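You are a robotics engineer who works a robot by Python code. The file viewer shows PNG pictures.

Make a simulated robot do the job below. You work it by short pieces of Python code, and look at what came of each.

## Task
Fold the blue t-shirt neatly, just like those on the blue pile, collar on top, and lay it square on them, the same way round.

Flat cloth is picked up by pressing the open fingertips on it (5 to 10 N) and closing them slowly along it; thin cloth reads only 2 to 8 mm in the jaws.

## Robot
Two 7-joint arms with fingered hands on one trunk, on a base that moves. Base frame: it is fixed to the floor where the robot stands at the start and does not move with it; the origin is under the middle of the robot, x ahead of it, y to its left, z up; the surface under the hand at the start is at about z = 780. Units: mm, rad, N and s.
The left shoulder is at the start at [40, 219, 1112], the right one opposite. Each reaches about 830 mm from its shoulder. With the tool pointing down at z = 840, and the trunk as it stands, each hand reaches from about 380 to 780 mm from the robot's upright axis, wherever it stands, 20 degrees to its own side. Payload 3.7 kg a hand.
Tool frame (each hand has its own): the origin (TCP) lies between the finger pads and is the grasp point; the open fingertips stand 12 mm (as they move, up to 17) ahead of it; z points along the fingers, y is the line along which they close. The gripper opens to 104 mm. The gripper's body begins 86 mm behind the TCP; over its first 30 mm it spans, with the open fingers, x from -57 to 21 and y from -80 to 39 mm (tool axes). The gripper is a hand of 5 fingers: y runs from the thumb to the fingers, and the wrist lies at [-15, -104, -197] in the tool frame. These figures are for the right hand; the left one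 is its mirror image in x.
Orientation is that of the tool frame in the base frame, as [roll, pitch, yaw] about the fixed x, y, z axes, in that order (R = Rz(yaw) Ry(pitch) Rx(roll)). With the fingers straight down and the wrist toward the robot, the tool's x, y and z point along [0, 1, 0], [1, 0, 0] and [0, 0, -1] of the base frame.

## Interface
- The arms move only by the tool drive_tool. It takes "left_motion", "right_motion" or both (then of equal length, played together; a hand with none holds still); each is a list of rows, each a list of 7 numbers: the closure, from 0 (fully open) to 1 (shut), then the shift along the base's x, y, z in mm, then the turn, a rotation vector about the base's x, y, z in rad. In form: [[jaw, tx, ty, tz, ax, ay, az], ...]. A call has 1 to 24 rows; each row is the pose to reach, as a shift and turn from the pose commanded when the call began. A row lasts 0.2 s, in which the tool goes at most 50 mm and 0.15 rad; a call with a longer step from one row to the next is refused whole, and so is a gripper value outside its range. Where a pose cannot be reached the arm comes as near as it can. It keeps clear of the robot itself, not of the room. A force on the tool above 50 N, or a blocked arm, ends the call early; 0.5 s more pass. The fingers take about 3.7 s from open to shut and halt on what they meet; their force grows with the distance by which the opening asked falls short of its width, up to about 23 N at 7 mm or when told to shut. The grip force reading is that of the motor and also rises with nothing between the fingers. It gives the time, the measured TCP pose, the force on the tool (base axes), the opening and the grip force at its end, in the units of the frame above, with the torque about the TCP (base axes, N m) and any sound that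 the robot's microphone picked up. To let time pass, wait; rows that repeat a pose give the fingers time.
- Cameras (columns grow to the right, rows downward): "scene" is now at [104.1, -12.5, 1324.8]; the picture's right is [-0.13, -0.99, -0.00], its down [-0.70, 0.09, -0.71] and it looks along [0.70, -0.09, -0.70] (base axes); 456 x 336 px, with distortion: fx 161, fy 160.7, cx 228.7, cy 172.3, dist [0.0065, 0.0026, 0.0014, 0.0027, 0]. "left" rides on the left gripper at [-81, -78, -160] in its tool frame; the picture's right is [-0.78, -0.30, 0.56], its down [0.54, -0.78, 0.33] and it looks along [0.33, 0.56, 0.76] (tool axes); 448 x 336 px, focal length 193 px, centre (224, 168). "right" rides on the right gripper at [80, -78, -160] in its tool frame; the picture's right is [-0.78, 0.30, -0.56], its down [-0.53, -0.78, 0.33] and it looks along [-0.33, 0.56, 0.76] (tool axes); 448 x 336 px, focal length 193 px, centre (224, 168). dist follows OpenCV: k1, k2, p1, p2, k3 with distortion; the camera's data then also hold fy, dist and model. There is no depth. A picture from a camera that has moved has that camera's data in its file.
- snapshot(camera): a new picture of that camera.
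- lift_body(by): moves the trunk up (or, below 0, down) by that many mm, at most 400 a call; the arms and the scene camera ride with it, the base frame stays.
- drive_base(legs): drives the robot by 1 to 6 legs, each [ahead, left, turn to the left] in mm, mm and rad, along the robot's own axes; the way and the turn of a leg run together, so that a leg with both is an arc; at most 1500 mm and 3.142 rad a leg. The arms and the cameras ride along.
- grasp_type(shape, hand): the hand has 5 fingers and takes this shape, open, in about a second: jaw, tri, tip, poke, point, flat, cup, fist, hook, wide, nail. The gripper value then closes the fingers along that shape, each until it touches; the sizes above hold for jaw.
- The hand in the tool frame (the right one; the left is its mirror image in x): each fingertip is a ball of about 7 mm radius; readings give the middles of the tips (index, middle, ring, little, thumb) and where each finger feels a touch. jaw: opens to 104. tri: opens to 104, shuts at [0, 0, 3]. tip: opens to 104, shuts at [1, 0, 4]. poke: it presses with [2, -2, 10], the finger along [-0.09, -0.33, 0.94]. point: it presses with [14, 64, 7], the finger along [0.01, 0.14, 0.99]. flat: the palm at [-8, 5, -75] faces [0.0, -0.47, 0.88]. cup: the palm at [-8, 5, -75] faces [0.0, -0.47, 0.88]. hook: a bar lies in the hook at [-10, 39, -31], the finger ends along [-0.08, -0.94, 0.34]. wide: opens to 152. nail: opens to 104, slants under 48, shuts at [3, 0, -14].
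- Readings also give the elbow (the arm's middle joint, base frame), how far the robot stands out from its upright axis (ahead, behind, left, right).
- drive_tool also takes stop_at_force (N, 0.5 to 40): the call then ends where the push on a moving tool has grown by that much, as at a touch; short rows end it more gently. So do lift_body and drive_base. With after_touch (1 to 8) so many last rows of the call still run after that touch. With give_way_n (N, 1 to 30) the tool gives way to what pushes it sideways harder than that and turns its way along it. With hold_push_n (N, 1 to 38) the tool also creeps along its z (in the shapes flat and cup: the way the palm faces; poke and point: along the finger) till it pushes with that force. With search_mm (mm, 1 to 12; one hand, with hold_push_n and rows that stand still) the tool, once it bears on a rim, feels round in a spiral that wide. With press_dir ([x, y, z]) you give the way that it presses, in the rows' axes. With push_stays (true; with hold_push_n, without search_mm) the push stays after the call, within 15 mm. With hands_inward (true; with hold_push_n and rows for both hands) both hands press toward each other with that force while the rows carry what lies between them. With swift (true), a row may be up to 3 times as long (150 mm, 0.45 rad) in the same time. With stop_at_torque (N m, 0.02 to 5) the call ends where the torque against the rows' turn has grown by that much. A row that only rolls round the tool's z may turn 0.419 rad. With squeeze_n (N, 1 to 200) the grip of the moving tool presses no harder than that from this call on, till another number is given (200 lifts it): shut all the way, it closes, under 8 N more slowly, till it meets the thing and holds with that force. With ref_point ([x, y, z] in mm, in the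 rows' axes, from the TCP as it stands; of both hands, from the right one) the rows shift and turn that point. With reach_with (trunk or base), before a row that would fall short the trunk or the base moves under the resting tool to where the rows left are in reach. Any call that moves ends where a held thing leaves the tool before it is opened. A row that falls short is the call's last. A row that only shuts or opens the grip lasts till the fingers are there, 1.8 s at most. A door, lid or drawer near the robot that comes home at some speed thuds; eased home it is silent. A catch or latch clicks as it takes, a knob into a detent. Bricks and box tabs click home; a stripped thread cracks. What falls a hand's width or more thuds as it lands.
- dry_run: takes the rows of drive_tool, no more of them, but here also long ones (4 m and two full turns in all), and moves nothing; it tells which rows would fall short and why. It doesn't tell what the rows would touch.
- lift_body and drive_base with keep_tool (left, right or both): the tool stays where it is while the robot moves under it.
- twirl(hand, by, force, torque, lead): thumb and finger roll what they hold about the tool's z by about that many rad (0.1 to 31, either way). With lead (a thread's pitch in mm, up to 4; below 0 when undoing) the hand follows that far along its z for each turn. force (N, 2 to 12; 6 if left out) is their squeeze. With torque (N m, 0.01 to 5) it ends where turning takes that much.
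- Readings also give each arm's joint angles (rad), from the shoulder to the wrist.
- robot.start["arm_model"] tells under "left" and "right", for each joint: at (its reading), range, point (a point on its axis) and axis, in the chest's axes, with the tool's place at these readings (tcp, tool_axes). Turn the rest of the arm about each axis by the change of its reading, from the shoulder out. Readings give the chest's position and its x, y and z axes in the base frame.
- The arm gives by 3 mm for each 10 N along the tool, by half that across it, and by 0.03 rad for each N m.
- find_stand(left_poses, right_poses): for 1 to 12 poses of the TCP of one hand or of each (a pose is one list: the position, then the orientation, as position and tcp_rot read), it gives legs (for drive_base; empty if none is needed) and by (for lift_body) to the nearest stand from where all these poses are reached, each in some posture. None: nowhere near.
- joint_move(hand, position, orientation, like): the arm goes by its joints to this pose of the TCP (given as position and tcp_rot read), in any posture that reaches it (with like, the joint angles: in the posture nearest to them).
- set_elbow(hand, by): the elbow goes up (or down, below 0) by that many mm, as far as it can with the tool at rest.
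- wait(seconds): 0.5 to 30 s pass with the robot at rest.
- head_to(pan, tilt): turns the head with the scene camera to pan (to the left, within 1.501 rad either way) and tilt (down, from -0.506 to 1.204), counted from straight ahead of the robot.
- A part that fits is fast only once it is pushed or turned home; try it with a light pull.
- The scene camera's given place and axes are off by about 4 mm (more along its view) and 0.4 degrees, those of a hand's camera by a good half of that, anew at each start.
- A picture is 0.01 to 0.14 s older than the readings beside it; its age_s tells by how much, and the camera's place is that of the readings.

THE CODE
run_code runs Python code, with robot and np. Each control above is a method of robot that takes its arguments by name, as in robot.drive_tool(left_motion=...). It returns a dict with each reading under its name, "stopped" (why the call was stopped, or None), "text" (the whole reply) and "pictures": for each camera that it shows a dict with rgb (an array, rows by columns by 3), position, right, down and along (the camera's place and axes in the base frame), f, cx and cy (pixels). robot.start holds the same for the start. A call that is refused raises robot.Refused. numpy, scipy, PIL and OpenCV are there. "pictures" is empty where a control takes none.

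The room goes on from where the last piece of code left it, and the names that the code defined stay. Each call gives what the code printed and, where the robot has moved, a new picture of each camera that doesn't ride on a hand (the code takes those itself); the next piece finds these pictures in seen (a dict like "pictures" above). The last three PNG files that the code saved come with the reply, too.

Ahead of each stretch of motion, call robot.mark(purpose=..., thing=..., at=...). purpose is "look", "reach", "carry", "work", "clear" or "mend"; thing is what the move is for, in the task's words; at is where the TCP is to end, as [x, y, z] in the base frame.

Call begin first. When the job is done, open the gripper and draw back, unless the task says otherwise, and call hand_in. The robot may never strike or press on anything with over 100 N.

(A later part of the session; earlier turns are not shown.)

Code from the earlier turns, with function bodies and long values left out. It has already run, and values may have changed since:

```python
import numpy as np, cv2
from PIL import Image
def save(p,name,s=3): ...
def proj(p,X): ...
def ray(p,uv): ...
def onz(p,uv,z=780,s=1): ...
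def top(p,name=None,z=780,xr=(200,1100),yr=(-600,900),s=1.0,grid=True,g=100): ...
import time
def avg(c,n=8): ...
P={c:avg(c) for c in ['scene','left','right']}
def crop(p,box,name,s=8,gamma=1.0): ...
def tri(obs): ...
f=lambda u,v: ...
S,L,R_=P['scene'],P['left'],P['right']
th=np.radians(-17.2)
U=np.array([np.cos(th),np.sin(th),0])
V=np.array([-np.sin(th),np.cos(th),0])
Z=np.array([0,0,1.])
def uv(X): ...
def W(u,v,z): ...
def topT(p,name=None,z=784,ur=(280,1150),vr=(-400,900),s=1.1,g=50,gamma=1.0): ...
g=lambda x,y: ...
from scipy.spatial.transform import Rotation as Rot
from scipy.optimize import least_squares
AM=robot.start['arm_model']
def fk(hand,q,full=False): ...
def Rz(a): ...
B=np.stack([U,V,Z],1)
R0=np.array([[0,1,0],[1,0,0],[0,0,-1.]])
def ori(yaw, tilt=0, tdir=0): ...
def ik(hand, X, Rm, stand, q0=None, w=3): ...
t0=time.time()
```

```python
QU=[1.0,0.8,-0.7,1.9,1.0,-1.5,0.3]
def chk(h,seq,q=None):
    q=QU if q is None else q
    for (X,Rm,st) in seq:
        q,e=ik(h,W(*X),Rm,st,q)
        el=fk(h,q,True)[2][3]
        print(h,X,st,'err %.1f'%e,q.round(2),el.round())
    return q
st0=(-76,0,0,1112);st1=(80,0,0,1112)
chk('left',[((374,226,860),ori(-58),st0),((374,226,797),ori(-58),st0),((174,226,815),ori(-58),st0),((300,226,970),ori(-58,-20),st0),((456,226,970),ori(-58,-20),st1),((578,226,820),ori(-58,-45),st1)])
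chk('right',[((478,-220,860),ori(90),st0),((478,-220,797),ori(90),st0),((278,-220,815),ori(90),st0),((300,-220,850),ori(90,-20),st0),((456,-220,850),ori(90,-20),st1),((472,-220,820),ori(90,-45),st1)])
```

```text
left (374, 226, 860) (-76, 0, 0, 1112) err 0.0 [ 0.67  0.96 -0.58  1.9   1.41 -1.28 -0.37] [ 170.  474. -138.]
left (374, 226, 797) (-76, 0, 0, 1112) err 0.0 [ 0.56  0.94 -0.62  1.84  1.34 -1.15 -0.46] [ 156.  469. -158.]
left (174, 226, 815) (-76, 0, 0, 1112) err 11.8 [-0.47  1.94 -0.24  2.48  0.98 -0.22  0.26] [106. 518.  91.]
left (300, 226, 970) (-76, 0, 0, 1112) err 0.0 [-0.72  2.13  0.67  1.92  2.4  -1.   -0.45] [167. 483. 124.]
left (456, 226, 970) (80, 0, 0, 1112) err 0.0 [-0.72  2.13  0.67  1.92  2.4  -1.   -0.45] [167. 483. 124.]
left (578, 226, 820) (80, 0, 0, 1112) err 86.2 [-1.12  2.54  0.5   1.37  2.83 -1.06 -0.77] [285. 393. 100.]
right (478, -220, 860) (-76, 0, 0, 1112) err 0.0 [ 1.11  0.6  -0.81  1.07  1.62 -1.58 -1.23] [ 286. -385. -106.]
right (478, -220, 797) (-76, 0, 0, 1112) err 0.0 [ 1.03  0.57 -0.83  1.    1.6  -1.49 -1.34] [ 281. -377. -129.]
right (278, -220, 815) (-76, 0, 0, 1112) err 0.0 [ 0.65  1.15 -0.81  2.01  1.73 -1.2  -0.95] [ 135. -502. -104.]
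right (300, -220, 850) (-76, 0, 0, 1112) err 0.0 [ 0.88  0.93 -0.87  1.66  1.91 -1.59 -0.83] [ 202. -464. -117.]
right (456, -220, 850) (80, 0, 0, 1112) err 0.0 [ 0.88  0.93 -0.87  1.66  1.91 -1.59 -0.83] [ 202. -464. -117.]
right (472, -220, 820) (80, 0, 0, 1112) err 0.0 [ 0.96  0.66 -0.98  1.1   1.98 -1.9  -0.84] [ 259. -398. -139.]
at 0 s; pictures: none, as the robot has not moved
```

```python
LAST=robot.start
def show(r,keys=('position','tcp_rot','wrist_force','gripper_width','finger_force','joint angles')):
    global LAST; LAST=r
    print('t',r.get('t'),'stopped',r['stopped'])
    for h in ('left','right'):
        print(' ',h,'uvz',uv(r[h+'_position']),*[f"{k}={r[h+'_'+k]}" for k in keys[1:]])
    x,y,hd=r['robot x, y, heading']; print('  base uv',uv([x,y,0])[:2],'hd',round(np.degrees(hd-th),1),'chest z',r['chest position'][2])
def leg_to(u,v,hd):
    x,y,h=LAST['robot x, y, heading']; d=W(u,v,0)-np.array([x,y,0]); dh=np.radians(hd)+th-h
    a=Rz(-(h+dh/2))@d/np.sinc(dh/2/np.pi)
    return [float(a[0]),float(a[1]),float(dh)]
lg=leg_to(-100,0,0);print(lg)
robot.mark(purpose='reach',thing='blue t-shirt',at=W(374,226,860).tolist())
r=robot.drive_base(legs=[lg]);show(r);print(r['text'])
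robot.mark(purpose='look',thing='blue pile',at=list(r['left_position']))
r=robot.head_to(pan=0.25,tilt=0.72);show(r)
```

```text
[-99.42309817601728, 12.14083176574322, -0.30019663134302466]
t 1.5 stopped None
  left uvz [ 441.3  100.3 1005.5] tcp_rot=[-3.128, 0.0, 1.271] wrist_force=[0.6, -0.3, -0.5] gripper_width=103.5 finger_force=0.1 joint angles=[1.381, 0.49, -1.002, 1.775, 0.887, -1.773, 0.998]
  right uvz [ 361.5 -366.  1011.5] tcp_rot=[-3.131, -0.005, 1.272] wrist_force=[0.3, -0.2, 0.0] gripper_width=103.7 finger_force=0.0 joint angles=[1.019, 1.279, -0.565, 1.998, -1.885, 1.531, -2.571]
  base uv [-98.5  -2.7] hd 0.1 chest z 1111.3
t: 1.5
left_position: [451.2, -34.7, 1005.5]
left_tcp_rot: [-3.128, 0.0, 1.271]
left_wrist_force: [0.6, -0.3, -0.5]
left_ft_torque: [0.02, 0.04, 0.0]
left_gripper_width: 103.5
left_finger_force: 0.1
left_shape: jaw
left_fingertips: [[-6.4, 58.2, 2.6], [10.3, 58.7, 3.5], [28.3, 59.9, -0.1], [42.1, 56.9, -18.9], [-0.3, -58.8, 2.6]]
left_joint angles: [1.381, 0.49, -1.002, 1.775, 0.887, -1.773, 0.998]
left_elbow: [319.9, 269.0, 1068.1]
right_position: [237.1, -456.5, 1011.5]
right_tcp_rot: [-3.131, -0.005, 1.272]
right_wrist_force: [0.3, -0.2, 0.0]
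right_ft_torque: [0.02, 0.03, 0.01]
right_gripper_width: 103.7
right_finger_force: 0.0
right_shape: jaw
right_fingertips: [[5.5, 58.5, 2.6], [-11.0, 59.5, 3.7], [-28.0, 59.6, 0.0], [-43.1, 56.7, -19.4], [0.1, -58.8, 2.2]]
right_joint angles: [1.019, 1.279, -0.565, 1.998, -1.885, 1.531, -2.571]
right_elbow: [-118.1, -509.9, 1073.1]
trunk travel left (down, up): [-349.0, 122.0]
robot x, y, heading: [-94.9, 26.6, -0.298]
stands out: [620.0, 370.0, 430.0, 600.0]
chest position: [-90.8, 23.8, 1111.3]
chest axes: [[0.9558, -0.294, -0.0037], [0.2941, 0.9558, 0.0013], [0.0032, -0.0023, 1.0]]
head pan, tilt: [-0.133, 0.78]
t 2.8 stopped None
  left uvz [ 438.7  100.1 1007. ] tcp_rot=[-3.131, 0.002, 1.27] wrist_force=[0.2, -0.1, 0.5] gripper_width=103.5 finger_force=0.1 joint angles=[1.381, 0.49, -1.002, 1.777, 0.887, -1.773, 1.0]
  right uvz [ 359.1 -366.  1012.2] tcp_rot=[-3.135, -0.005, 1.272] wrist_force=[-0.2, 0.0, -0.2] gripper_width=103.7 finger_force=0.0 joint angles=[1.018, 1.281, -0.565, 2.0, -1.883, 1.529, -2.571]
  base uv [-98.8  -2.7] hd 0.1 chest z 1111.3
at 3 s; pictures: scene
```

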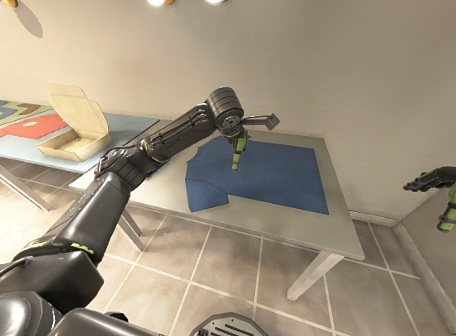

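```python
from scipy.spatial.transform import Slerp
JAW={'left':0.,'right':0.}
def cur(h): return np.array(LAST[h+'_position'],float),Rot.from_euler('xyz',LAST[h+'_tcp_rot']).as_matrix()
def nseg(a,b,mm,rad,dj=0.06):
    return max(1,int(np.ceil(max(np.linalg.norm(b[1]-a[1])/mm,Rot.from_matrix(b[2]@a[2].T).magnitude()/rad))))
def rows(left=None,right=None,mm=40,rad=0.12,n=None):
    # waypoints: (jaw,(u,v,z),R); both hands have the same number of waypoints
    H={h:w for h,w in (('left',left),('right',right)) if w}
    pts={h:[(JAW[h],*cur(h))]+[(j,W(*x),R) for j,x,R in w] for h,w in H.items()}
    K=len(next(iter(H.values()))); out={h:[] for h in H}
    for k in range(K):
        m=max(nseg(pts[h][k],pts[h][k+1],mm,rad) for h in H)
        if n is not None: m=max(m,n[k])
        for h in H:
            a,b=pts[h][k],pts[h][k+1]; p0,r0=pts[h][0][1:]
            sl=Slerp([0,1],Rot.from_matrix([a[2],b[2]]))
            for i in range(1,m+1):
                s=i/m
                out[h].append([float(a[0]+s*(b[0]-a[0]))]+list(map(float,a[1]+s*(b[1]-a[1])-p0))+list(map(float,(sl(s)*Rot.from_matrix(r0).inv()).as_rotvec())))
    return {h+'_motion':o for h,o in out.items()}
def go(rw,**kw):
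    r=robot.drive_tool(**rw,**kw)
    for k,o in rw.items(): JAW[k.split('_')[0]]=o[-1][0]
    show(r)
    extra=[l for l in r['text'].split('\n') if not l.startswith(('t:','left_','right_','trunk','robot x','stands','chest','head'))]
    if extra: print('  >>',extra)
    return r
def dry(rw):
    r=robot.dry_run(**rw); print(len(next(iter(rw.values()))),'rows:',r['text'])
S1=avg('scene');topT(S1,'a.png',z=784)
rwL=rows(left=[(0.42,(374,226,850),ori(-58))]);dry(rwL)
rwR=rows(right=[(0.42,(478,-220,850),ori(90))]);dry(rwR)
```

```text
9 rows: every row is in reach
left fingertips at the last pose, as now bent (base frame): [[433.0, 49.0, 848.0], [449.0, 52.0, 847.0], [466.0, 56.0, 851.0], [480.0, 62.0, 870.0], [409.0, 163.0, 849.0]]
14 rows: right hand would fall short: row 5, 6, 7, 8, 9, 10, 11, 12, 13, 14 (row 5: joint 7 at its end (1 is at the shoulder); short by 18.0 mm and 0.122 rad; another posture of the arm reaches the last pose; with reach_with the robot looks for a place from which the rows are in reach)
right fingertips at the last pose, as now bent (base frame): [[402.0, -293.0, 849.0], [419.0, -297.0, 848.0], [435.0, -302.0, 852.0], [449.0, -308.0, 871.0], [374.0, -407.0, 850.0]]
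at 3 s; pictures: scene, a.png
```

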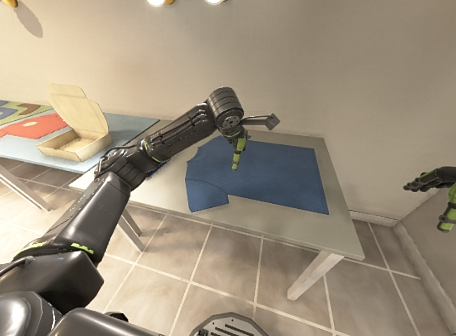

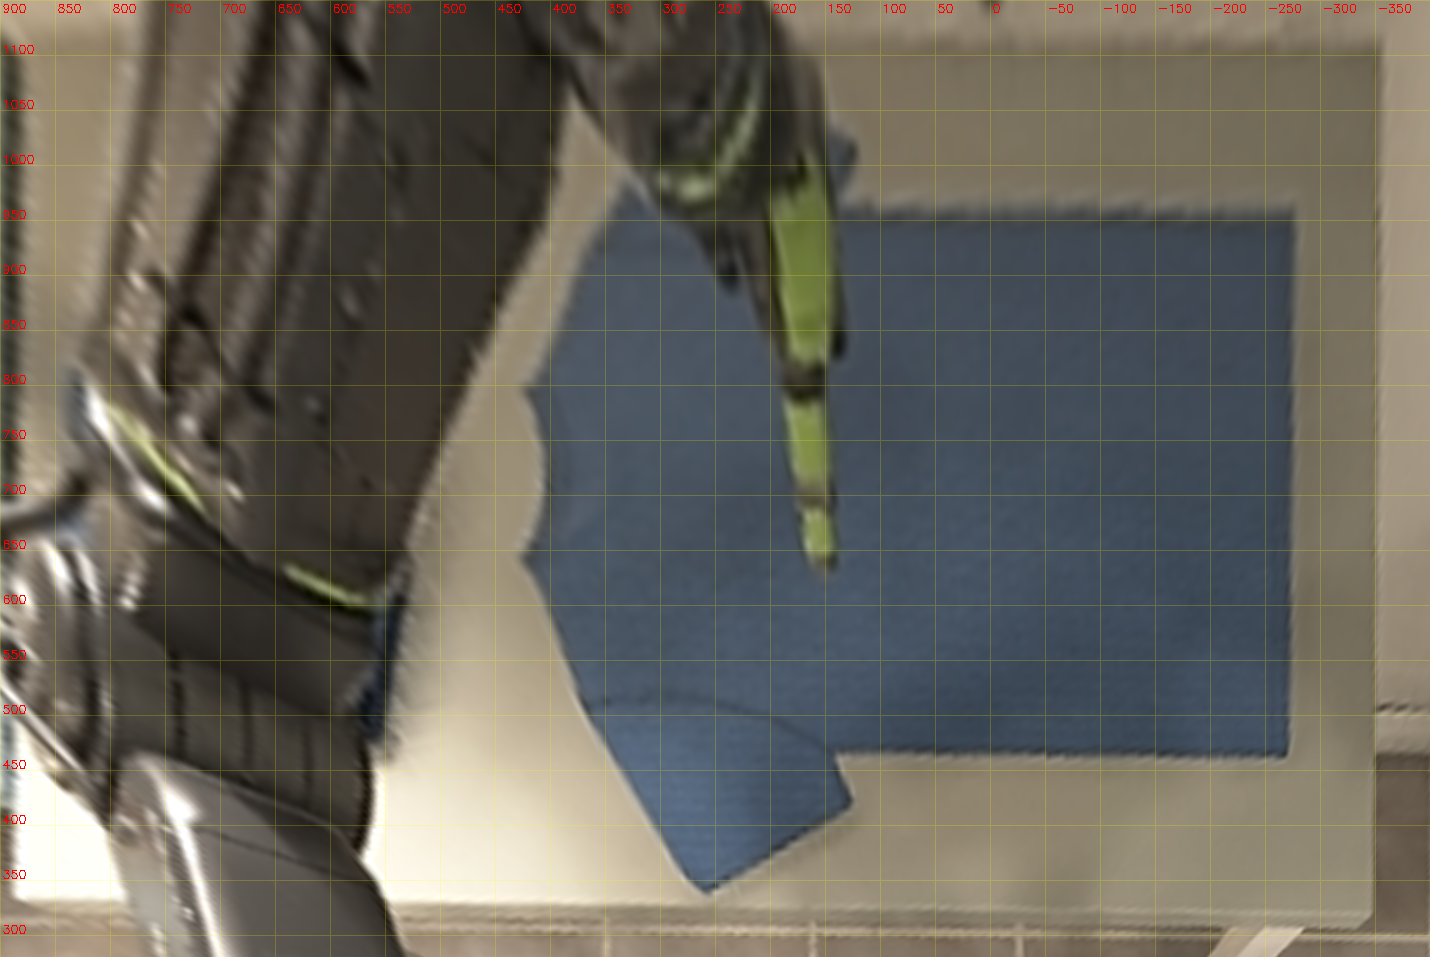

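```python
def eul(R): return Rot.from_matrix(R).as_euler('xyz').tolist()
RR=ori(90,10)
q,e=ik('right',W(474,-220,880),RR,(-99,-3,0,1111),[1.11,0.6,-0.81,1.07,1.62,-1.58,-1.23]);print(q.round(2),e)
robot.mark(purpose='reach',thing='blue t-shirt (near hem corner)',at=W(474,-220,880).tolist())
try:
    r=robot.joint_move(hand='right',position=W(474,-220,880).tolist(),orientation=eul(RR),like=q.tolist());show(r)
except robot.Refused as ex: print('refused',ex)
```

```text
[ 1.1   0.64 -0.78  1.19  1.58 -1.48 -1.25] 0.00012708334729858025
t 7.8 stopped None
  left uvz [ 438.6  100.5 1007.1] tcp_rot=[-3.131, 0.002, 1.27] wrist_force=[0.3, -0.3, 0.0] gripper_width=103.5 finger_force=0.0 joint angles=[1.382, 0.49, -1.0, 1.78, 0.888, -1.777, 1.002]
  right uvz [ 474.7 -220.6  878.7] tcp_rot=[3.14, 0.178, 2.838] wrist_force=[0.0, 0.3, -0.3] gripper_width=103.7 finger_force=0.1 joint angles=[1.068, 0.642, -0.731, 1.237, 1.55, -1.494, -1.227]
  base uv [-98.7  -2.7] hd 0.1 chest z 1110.6
at 8 s; pictures: scene
```

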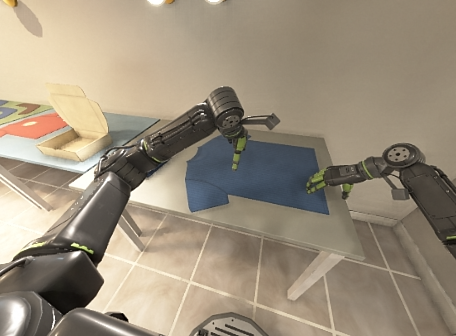

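```python
RL=ori(-58)
robot.mark(purpose='reach',thing='blue t-shirt (near sleeve and hem corner)',at=W(374,226,825).tolist())
rw=rows(left=[(0.42,(374,226,825),RL)],right=[(0.42,(474,-220,825),RR)],mm=30)
r=go(rw)
print(r['left_fingertips'],r['right_fingertips'])
def tips(h):
    p,R=cur(h); return np.array([p+R@np.array(t) for t in LAST[h+'_fingertips']])
def snap(n=4):
    global P
    P={c:avg(c,n) for c in ['scene','left','right']}; return P
def marks(p,pts,name,s=3,col=(255,0,0)):
    im=np.array(Image.fromarray(p['rgb']).resize((p['rgb'].shape[1]*s,p['rgb'].shape[0]*s),Image.LANCZOS))
    for X in pts:
        q=proj(p,X)
        if np.all(np.isfinite(q)): cv2.circle(im,tuple(((q+.5)*s-.5).round().astype(int).tolist()),4,col,1)
    Image.fromarray(im).save(name)
snap()
for h in ('left','right'):
    T=tips(h); G=T.copy();G[:,2]=784
    print(h,[uv(t) for t in T])
    marks(P[h],list(T)+list(G[[0,1,2,4]]),h+'.png')
save(P['scene'],'scene.png')
```

```text
t 10.7 stopped None
  left uvz [373.6 226.8 825.5] tcp_rot=[-3.14, 0.0, 0.258] wrist_force=[0.8, -0.4, 0.1] gripper_width=60.0 finger_force=0.1 joint angles=[0.852, 1.03, -0.909, 1.799, 1.492, -1.066, -0.435]
  right uvz [ 473.9 -218.8  826. ] tcp_rot=[-3.14, 0.168, 2.842] wrist_force=[0.2, 0.0, 0.0] gripper_width=59.1 finger_force=0.0 joint angles=[0.986, 0.62, -0.742, 1.189, 1.524, -1.426, -1.304]
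  base uv [-98.7  -2.7] hd 0.1 chest z 1110.7
  >> ["left joints allow a turn about the tool's z of: [2.793, -2.967]", "right joints allow a turn about the tool's z of: [4.712, -1.745]"]
[[-6.1, 36.7, 3.6], [11.0, 37.1, 4.1], [27.4, 38.1, 0.2], [42.9, 39.2, -11.5], [-0.5, -37.7, 3.3]] [[5.7, 37.0, 3.9], [-10.7, 36.7, 3.8], [-27.1, 37.9, 0.5], [-42.7, 39.6, -11.8], [-0.8, -38.5, 3.4]]
left [array([387.9, 192.5, 821.8]), array([402.6, 201.2, 821.3]), array([417.1, 209. , 825.2]), array([430.8, 216.3, 836.9]), array([353.2, 258.5, 822.3])]
right [array([ 468.9, -181.9,  821.1]), array([ 485.1, -182.1,  824. ]), array([ 500.7, -180.9,  830. ]), array([ 514. , -179.2,  844.7]), array([ 475.3, -257.4,  822.8])]
at 11 s; pictures: scene, left.png, right.png, scene.png
```

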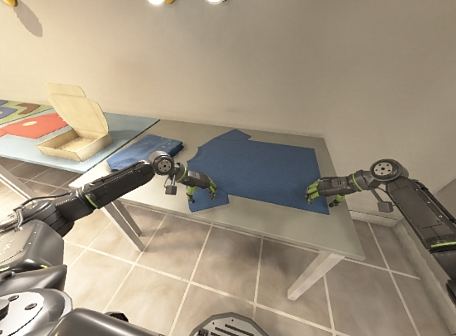

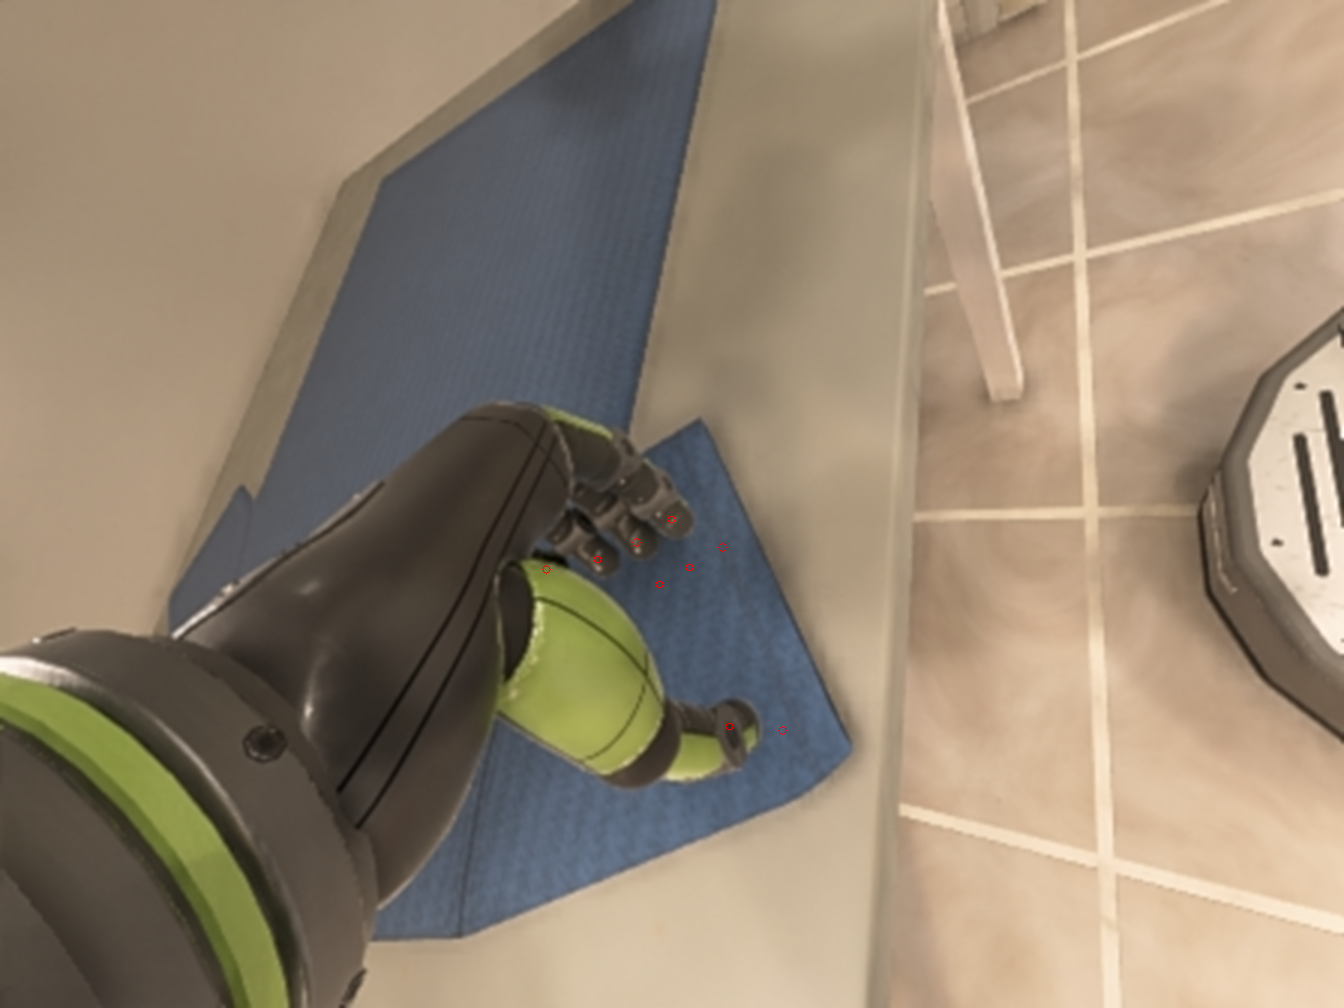

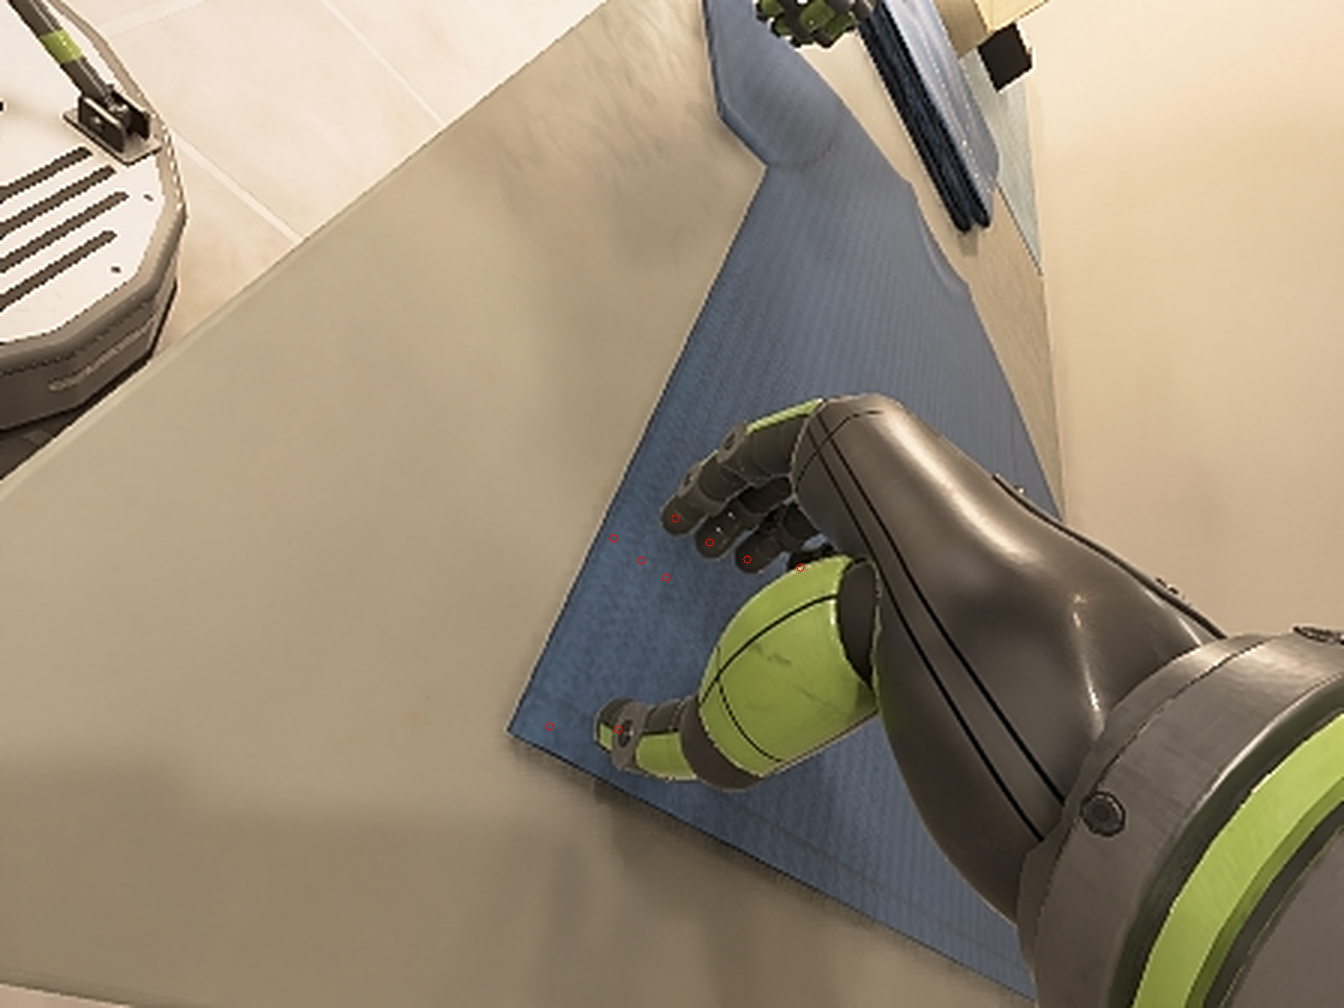

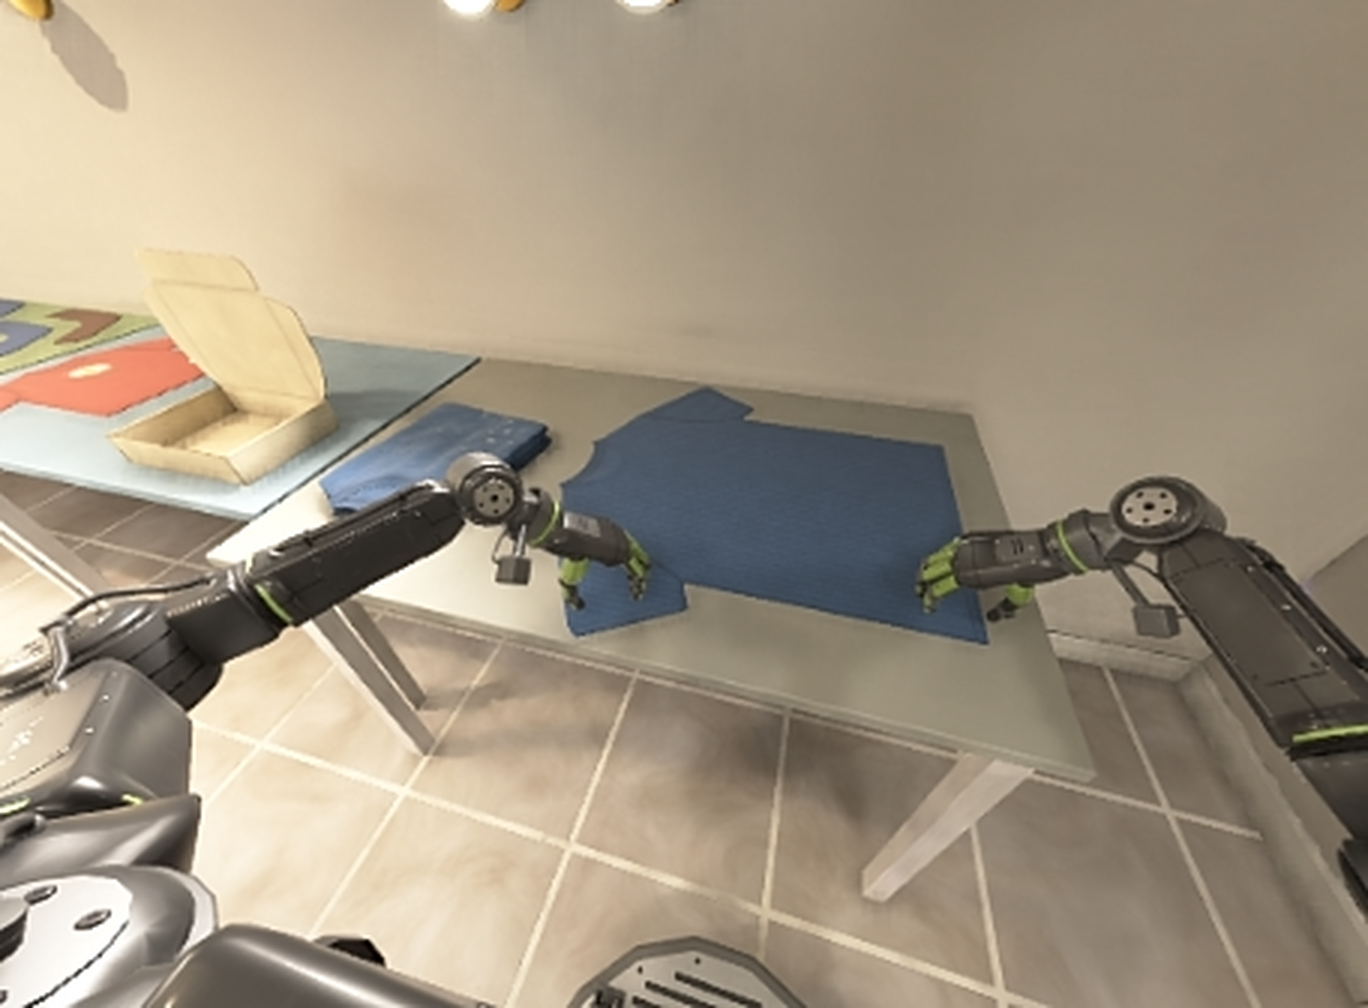

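```python
S2=avg('scene',8);L2=P['left'];R2=P['right']
def T3(*o):
    X,e=tri([(p,f(*px)) for p,px in o]); return uv(X),e
print('hem near',T3((R_,(429,855)),(R2,(507,733))))
print('sleeve tip',T3((L,(928,973)),(L2,(853,746))))
print('sleeve low',T3((L,(1177,789)),(L2,(700,419))))
print('shoulder',T3((L,(722,675)),(L2,(462,936))))
print('pile far R top',T3((S2,(547,424)),(R2,(988,222))), T3((S,(482,427)),(R2,(988,222))))
print('pile far R low',T3((S2,(551,441)),(R2,(967,230))), T3((S,(489,445)),(R2,(967,230))))
topT(S2,'a.png',z=815,ur=(350,900),vr=(400,950),s=2)
crop(S2,(95,120,195,185),'pile.png',12,0.7)
crop(R2,(270,0,350,90),'pile2.png',10,0.7)
```

```text
hem near (array([ 464. , -265. ,  780.2]), [array([-0.3,  0.1]), array([0.1, 0.4])])
sleeve tip (array([331.6, 260.3, 775.3]), [array([0.6, 0.3]), array([-0.4,  0.8])])
sleeve low (array([414.2, 126.6, 777.8]), [array([0.3, 0.1]), array([-0.1,  0.2])])
shoulder (array([501.1, 370.6, 773.8]), [array([-0.5,  0.1]), array([ 0.6, -1.1])])
pile far R top (array([770. , 512.5, 819. ]), [array([-0.3,  1. ]), array([1.8, 0.2])]) (array([771. , 515.5, 817. ]), [array([-0.3,  0.9]), array([1.4, 0.3])])
pile far R low (array([756.6, 500.6, 793.9]), [array([-0.1,  0.3]), array([0.4, 0.1])]) (array([756.5, 500.8, 793.4]), [array([-0.1,  0.2]), array([0.3, 0.1])])
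at 11 s; pictures: a.png, pile.png, pile2.png
```

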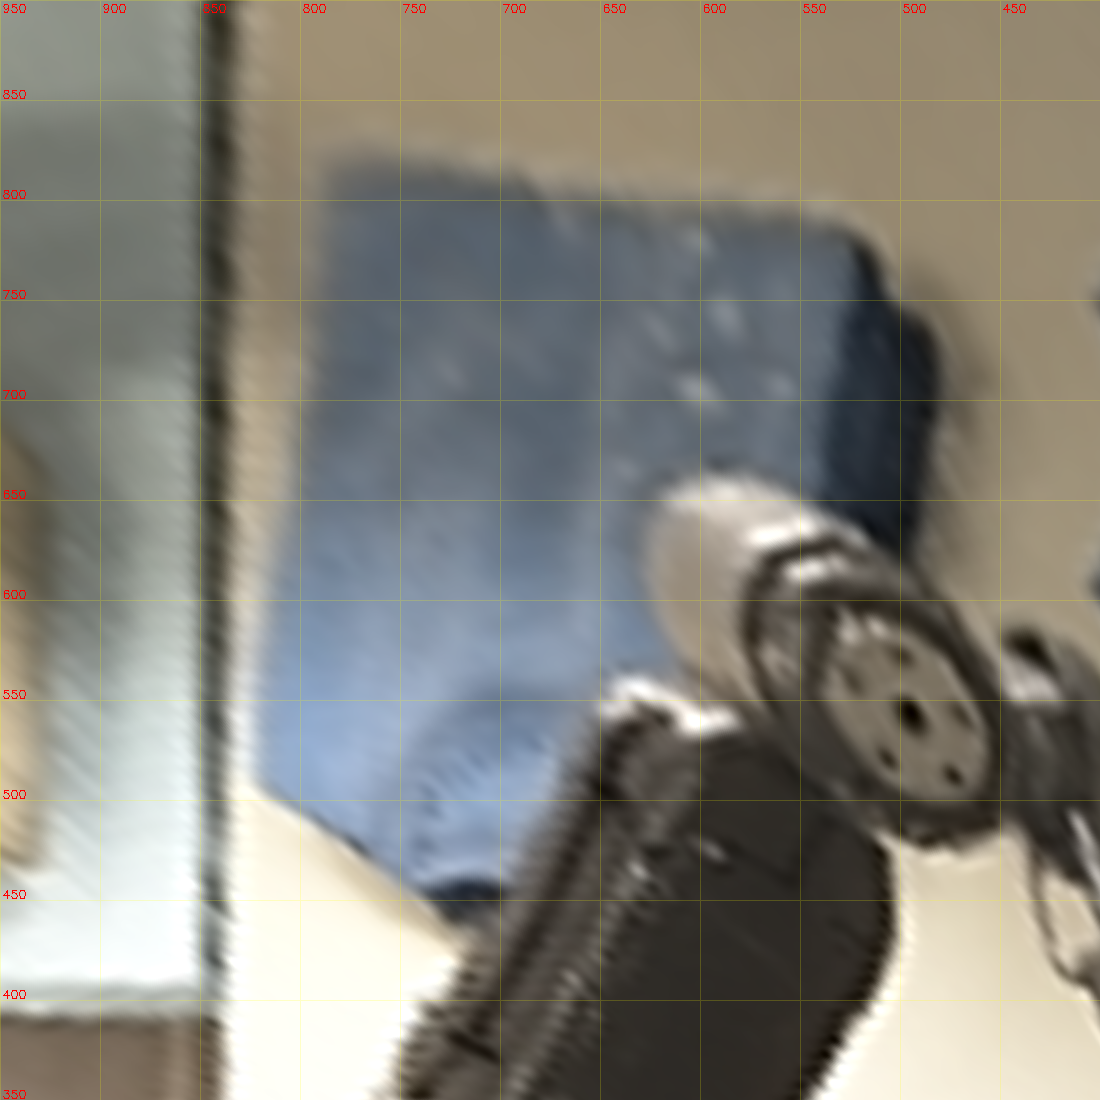

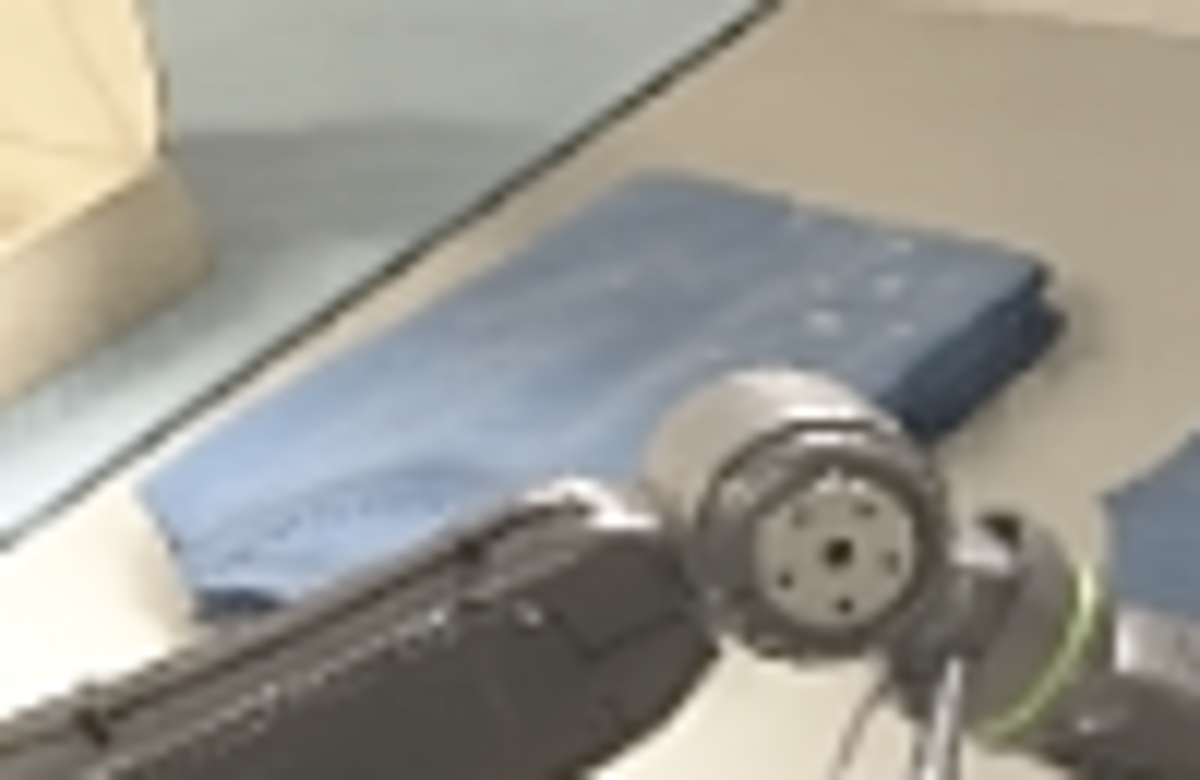

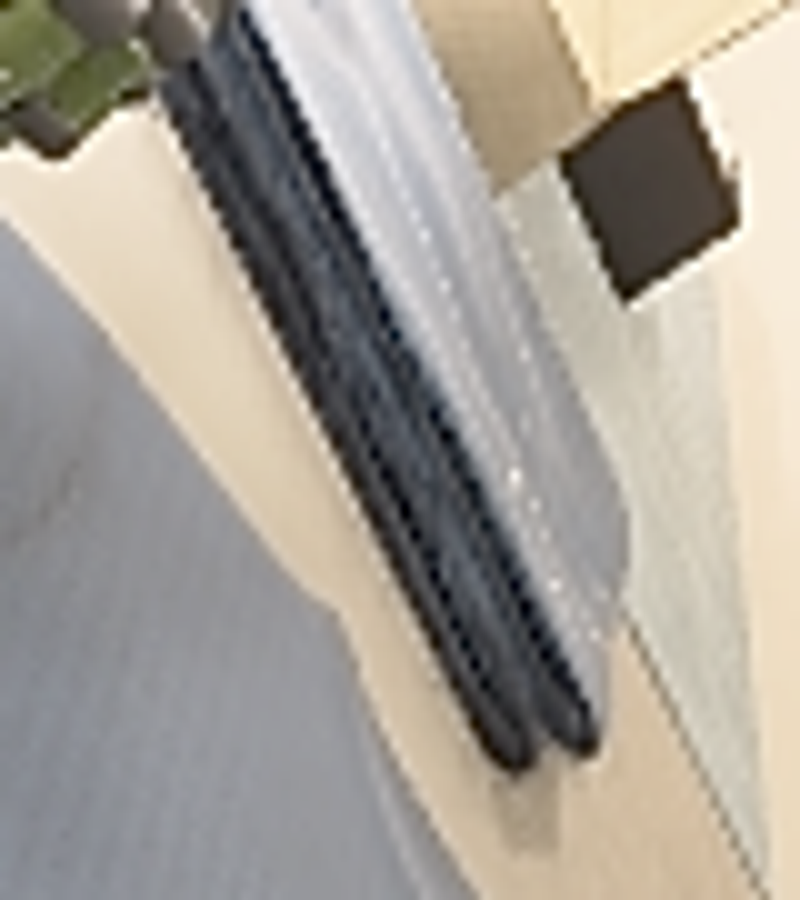

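```python
robot.mark(purpose='reach',thing='blue t-shirt (near sleeve and hem corner)',at=W(374,226,791).tolist())
r=go(rows(left=[(0.42,(373,226,799),RL)],right=[(0.42,(477,-219,799),RR)],mm=14))
def still(h,n,j=None): return [[JAW[h] if j is None else j,0,0,0,0,0,0] for i in range(n)]
r=go({'left_motion':still('left',5),'right_motion':still('right',5)},hold_push_n=7,press_dir=[0,0,-1])
print(r['text'])
```

```text
t 11.5 stopped None
  left uvz [373.  225.9 798.8] tcp_rot=[-3.14, 0.002, 0.26] wrist_force=[0.6, -0.5, -0.2] gripper_width=60.0 finger_force=0.0 joint angles=[0.812, 1.019, -0.941, 1.775, 1.47, -1.005, -0.461]
  right uvz [ 477.  -219.3  799. ] tcp_rot=[3.141, 0.174, 2.841] wrist_force=[0.1, -0.2, -0.1] gripper_width=59.1 finger_force=0.0 joint angles=[0.951, 0.6, -0.745, 1.141, 1.511, -1.382, -1.361]
  base uv [-98.7  -2.7] hd 0.1 chest z 1111.6
  >> ["left joints allow a turn about the tool's z of: [2.793, -2.967]", "right joints allow a turn about the tool's z of: [4.712, -1.571]"]
t 13.0 stopped None
  left uvz [372.6 225.6 791.5] tcp_rot=[3.135, -0.002, 0.26] wrist_force=[-0.2, 0.4, 6.7] gripper_width=59.8 finger_force=0.1 joint angles=[0.794, 1.012, -0.942, 1.761, 1.466, -0.984, -0.476]
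  right uvz [ 476.6 -219.1  790.5] tcp_rot=[3.14, 0.18, 2.841] wrist_force=[-0.2, -0.8, 6.5] gripper_width=59.1 finger_force=0.1 joint angles=[0.939, 0.592, -0.745, 1.122, 1.508, -1.367, -1.384]
  base uv [-98.8  -2.7] hd 0.1 chest z 1111.9
  >> ["left joints allow a turn about the tool's z of: [2.793, -1.92]", "right joints allow a turn about the tool's z of: [4.538, -1.571]"]
t: 13.0
left_position: [422.6, 105.3, 791.5]
left_tcp_rot: [3.135, -0.002, 0.26]
left_wrist_force: [-0.2, 0.4, 6.7]
left_mean force: [0.5, -0.24, 3.19]
left_ft_torque: [-0.12, 0.0, -0.02]
left_gripper_width: 59.8
left_finger_force: 0.1
left_shape: jaw
left_fingertips: [[-6.1, 36.7, 3.6], [11.0, 37.1, 4.1], [27.4, 38.1, 0.2], [42.9, 39.2, -11.5], [-0.3, -38.5, 3.3]]
left_joint angles: [0.794, 1.012, -0.942, 1.761, 1.466, -0.984, -0.476]
left_elbow: [217.1, 431.8, 993.0]
right_position: [390.5, -350.2, 790.5]
right_tcp_rot: [3.14, 0.18, 2.841]
right_wrist_force: [-0.2, -0.8, 6.5]
right_mean force: [0.1, -0.41, 2.46]
right_ft_torque: [0.04, 0.02, 0.0]
right_gripper_width: 59.1
right_finger_force: 0.1
right_shape: jaw
right_fingertips: [[5.7, 37.0, 3.9], [-10.7, 36.7, 3.8], [-27.1, 37.9, 0.5], [-42.7, 39.6, -11.8], [-0.8, -38.5, 3.4]]
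right_touch: [[8.8, 39.1, 12.7], -, -, -, -]
right_joint angles: [0.939, 0.592, -0.745, 1.122, 1.508, -1.367, -1.384]
right_elbow: [48.0, -419.9, 964.0]
left joints allow a turn about the tool's z of: [2.793, -1.92]
right joints allow a turn about the tool's z of: [4.538, -1.571]
trunk travel left (down, up): [-349.0, 122.0]
robot x, y, heading: [-95.2, 26.6, -0.298]
stands out: [620.0, 380.0, 560.0, 460.0]
chest position: [-93.7, 26.7, 1111.9]
chest axes: [[0.9558, -0.294, -0.0004], [0.294, 0.9558, -0.0004], [0.0005, 0.0002, 1.0]]
head pan, tilt: [0.25, 0.719]
at 13 s; pictures: scene
```

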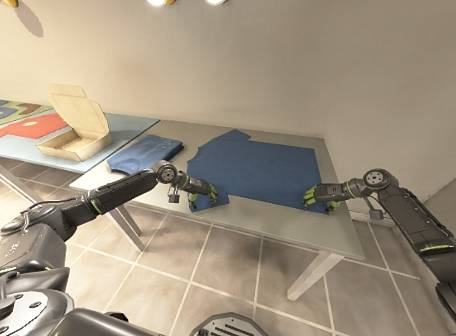

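```python
robot.mark(purpose='work',thing='blue t-shirt (pinch up sleeve and hem corner)',at=W(373,226,791).tolist())
n=16
Lr=[[0.42+0.58*(i+1)/n,0,0,0,0,0,0] for i in range(n)]
Rr=[[0.42+0.58*(i+1)/n,*map(float,V*24*(i+1)/n),0,0,0] for i in range(n)]
Lr+= [Lr[-1]]*2; Rr+=[Rr[-1]]*2
r=go({'left_motion':Lr,'right_motion':Rr},hold_push_n=7,press_dir=[0,0,-1])
print([ (k,r[k]) for k in r if 'touch' in k or 'fingertips' in k])
def views(s=3):
    snap()
    for c in P: save(P[c],c+'.png',s)
views()
```

```text
t 17.1 stopped None
  left uvz [373.7 225.5 791.6] tcp_rot=[3.135, -0.002, 0.26] wrist_force=[1.6, 0.0, 6.8] gripper_width=11.5 finger_force=23.0 joint angles=[0.796, 1.011, -0.941, 1.758, 1.468, -0.984, -0.48]
  right uvz [ 476.9 -196.4  790.9] tcp_rot=[3.136, 0.18, 2.839] wrist_force=[0.4, -2.5, 7.9] gripper_width=10.1 finger_force=22.8 joint angles=[0.939, 0.562, -0.754, 1.148, 1.484, -1.351, -1.335]
  base uv [-98.7  -2.7] hd 0.1 chest z 1111.8
  >> ["left joints allow a turn about the tool's z of: [2.793, -1.92]", "right joints allow a turn about the tool's z of: [4.538, -1.222]"]
[('left_fingertips', [[-6.2, 15.5, 3.7], [11.1, 13.0, 3.1], [26.8, 9.7, 1.0], [42.2, 10.6, -12.3], [-1.8, -0.1, -0.5]]), ('right_fingertips', [[5.8, 12.9, 3.7], [-9.9, 13.8, 4.1], [-27.3, 7.5, 0.4], [-42.6, 9.8, -11.5], [2.3, -1.2, -0.5]]), ('right_touch', [[9.9, 13.4, 12.5], None, None, None, None])]
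at 17 s; pictures: scene, scene.png, left.png, right.png
```

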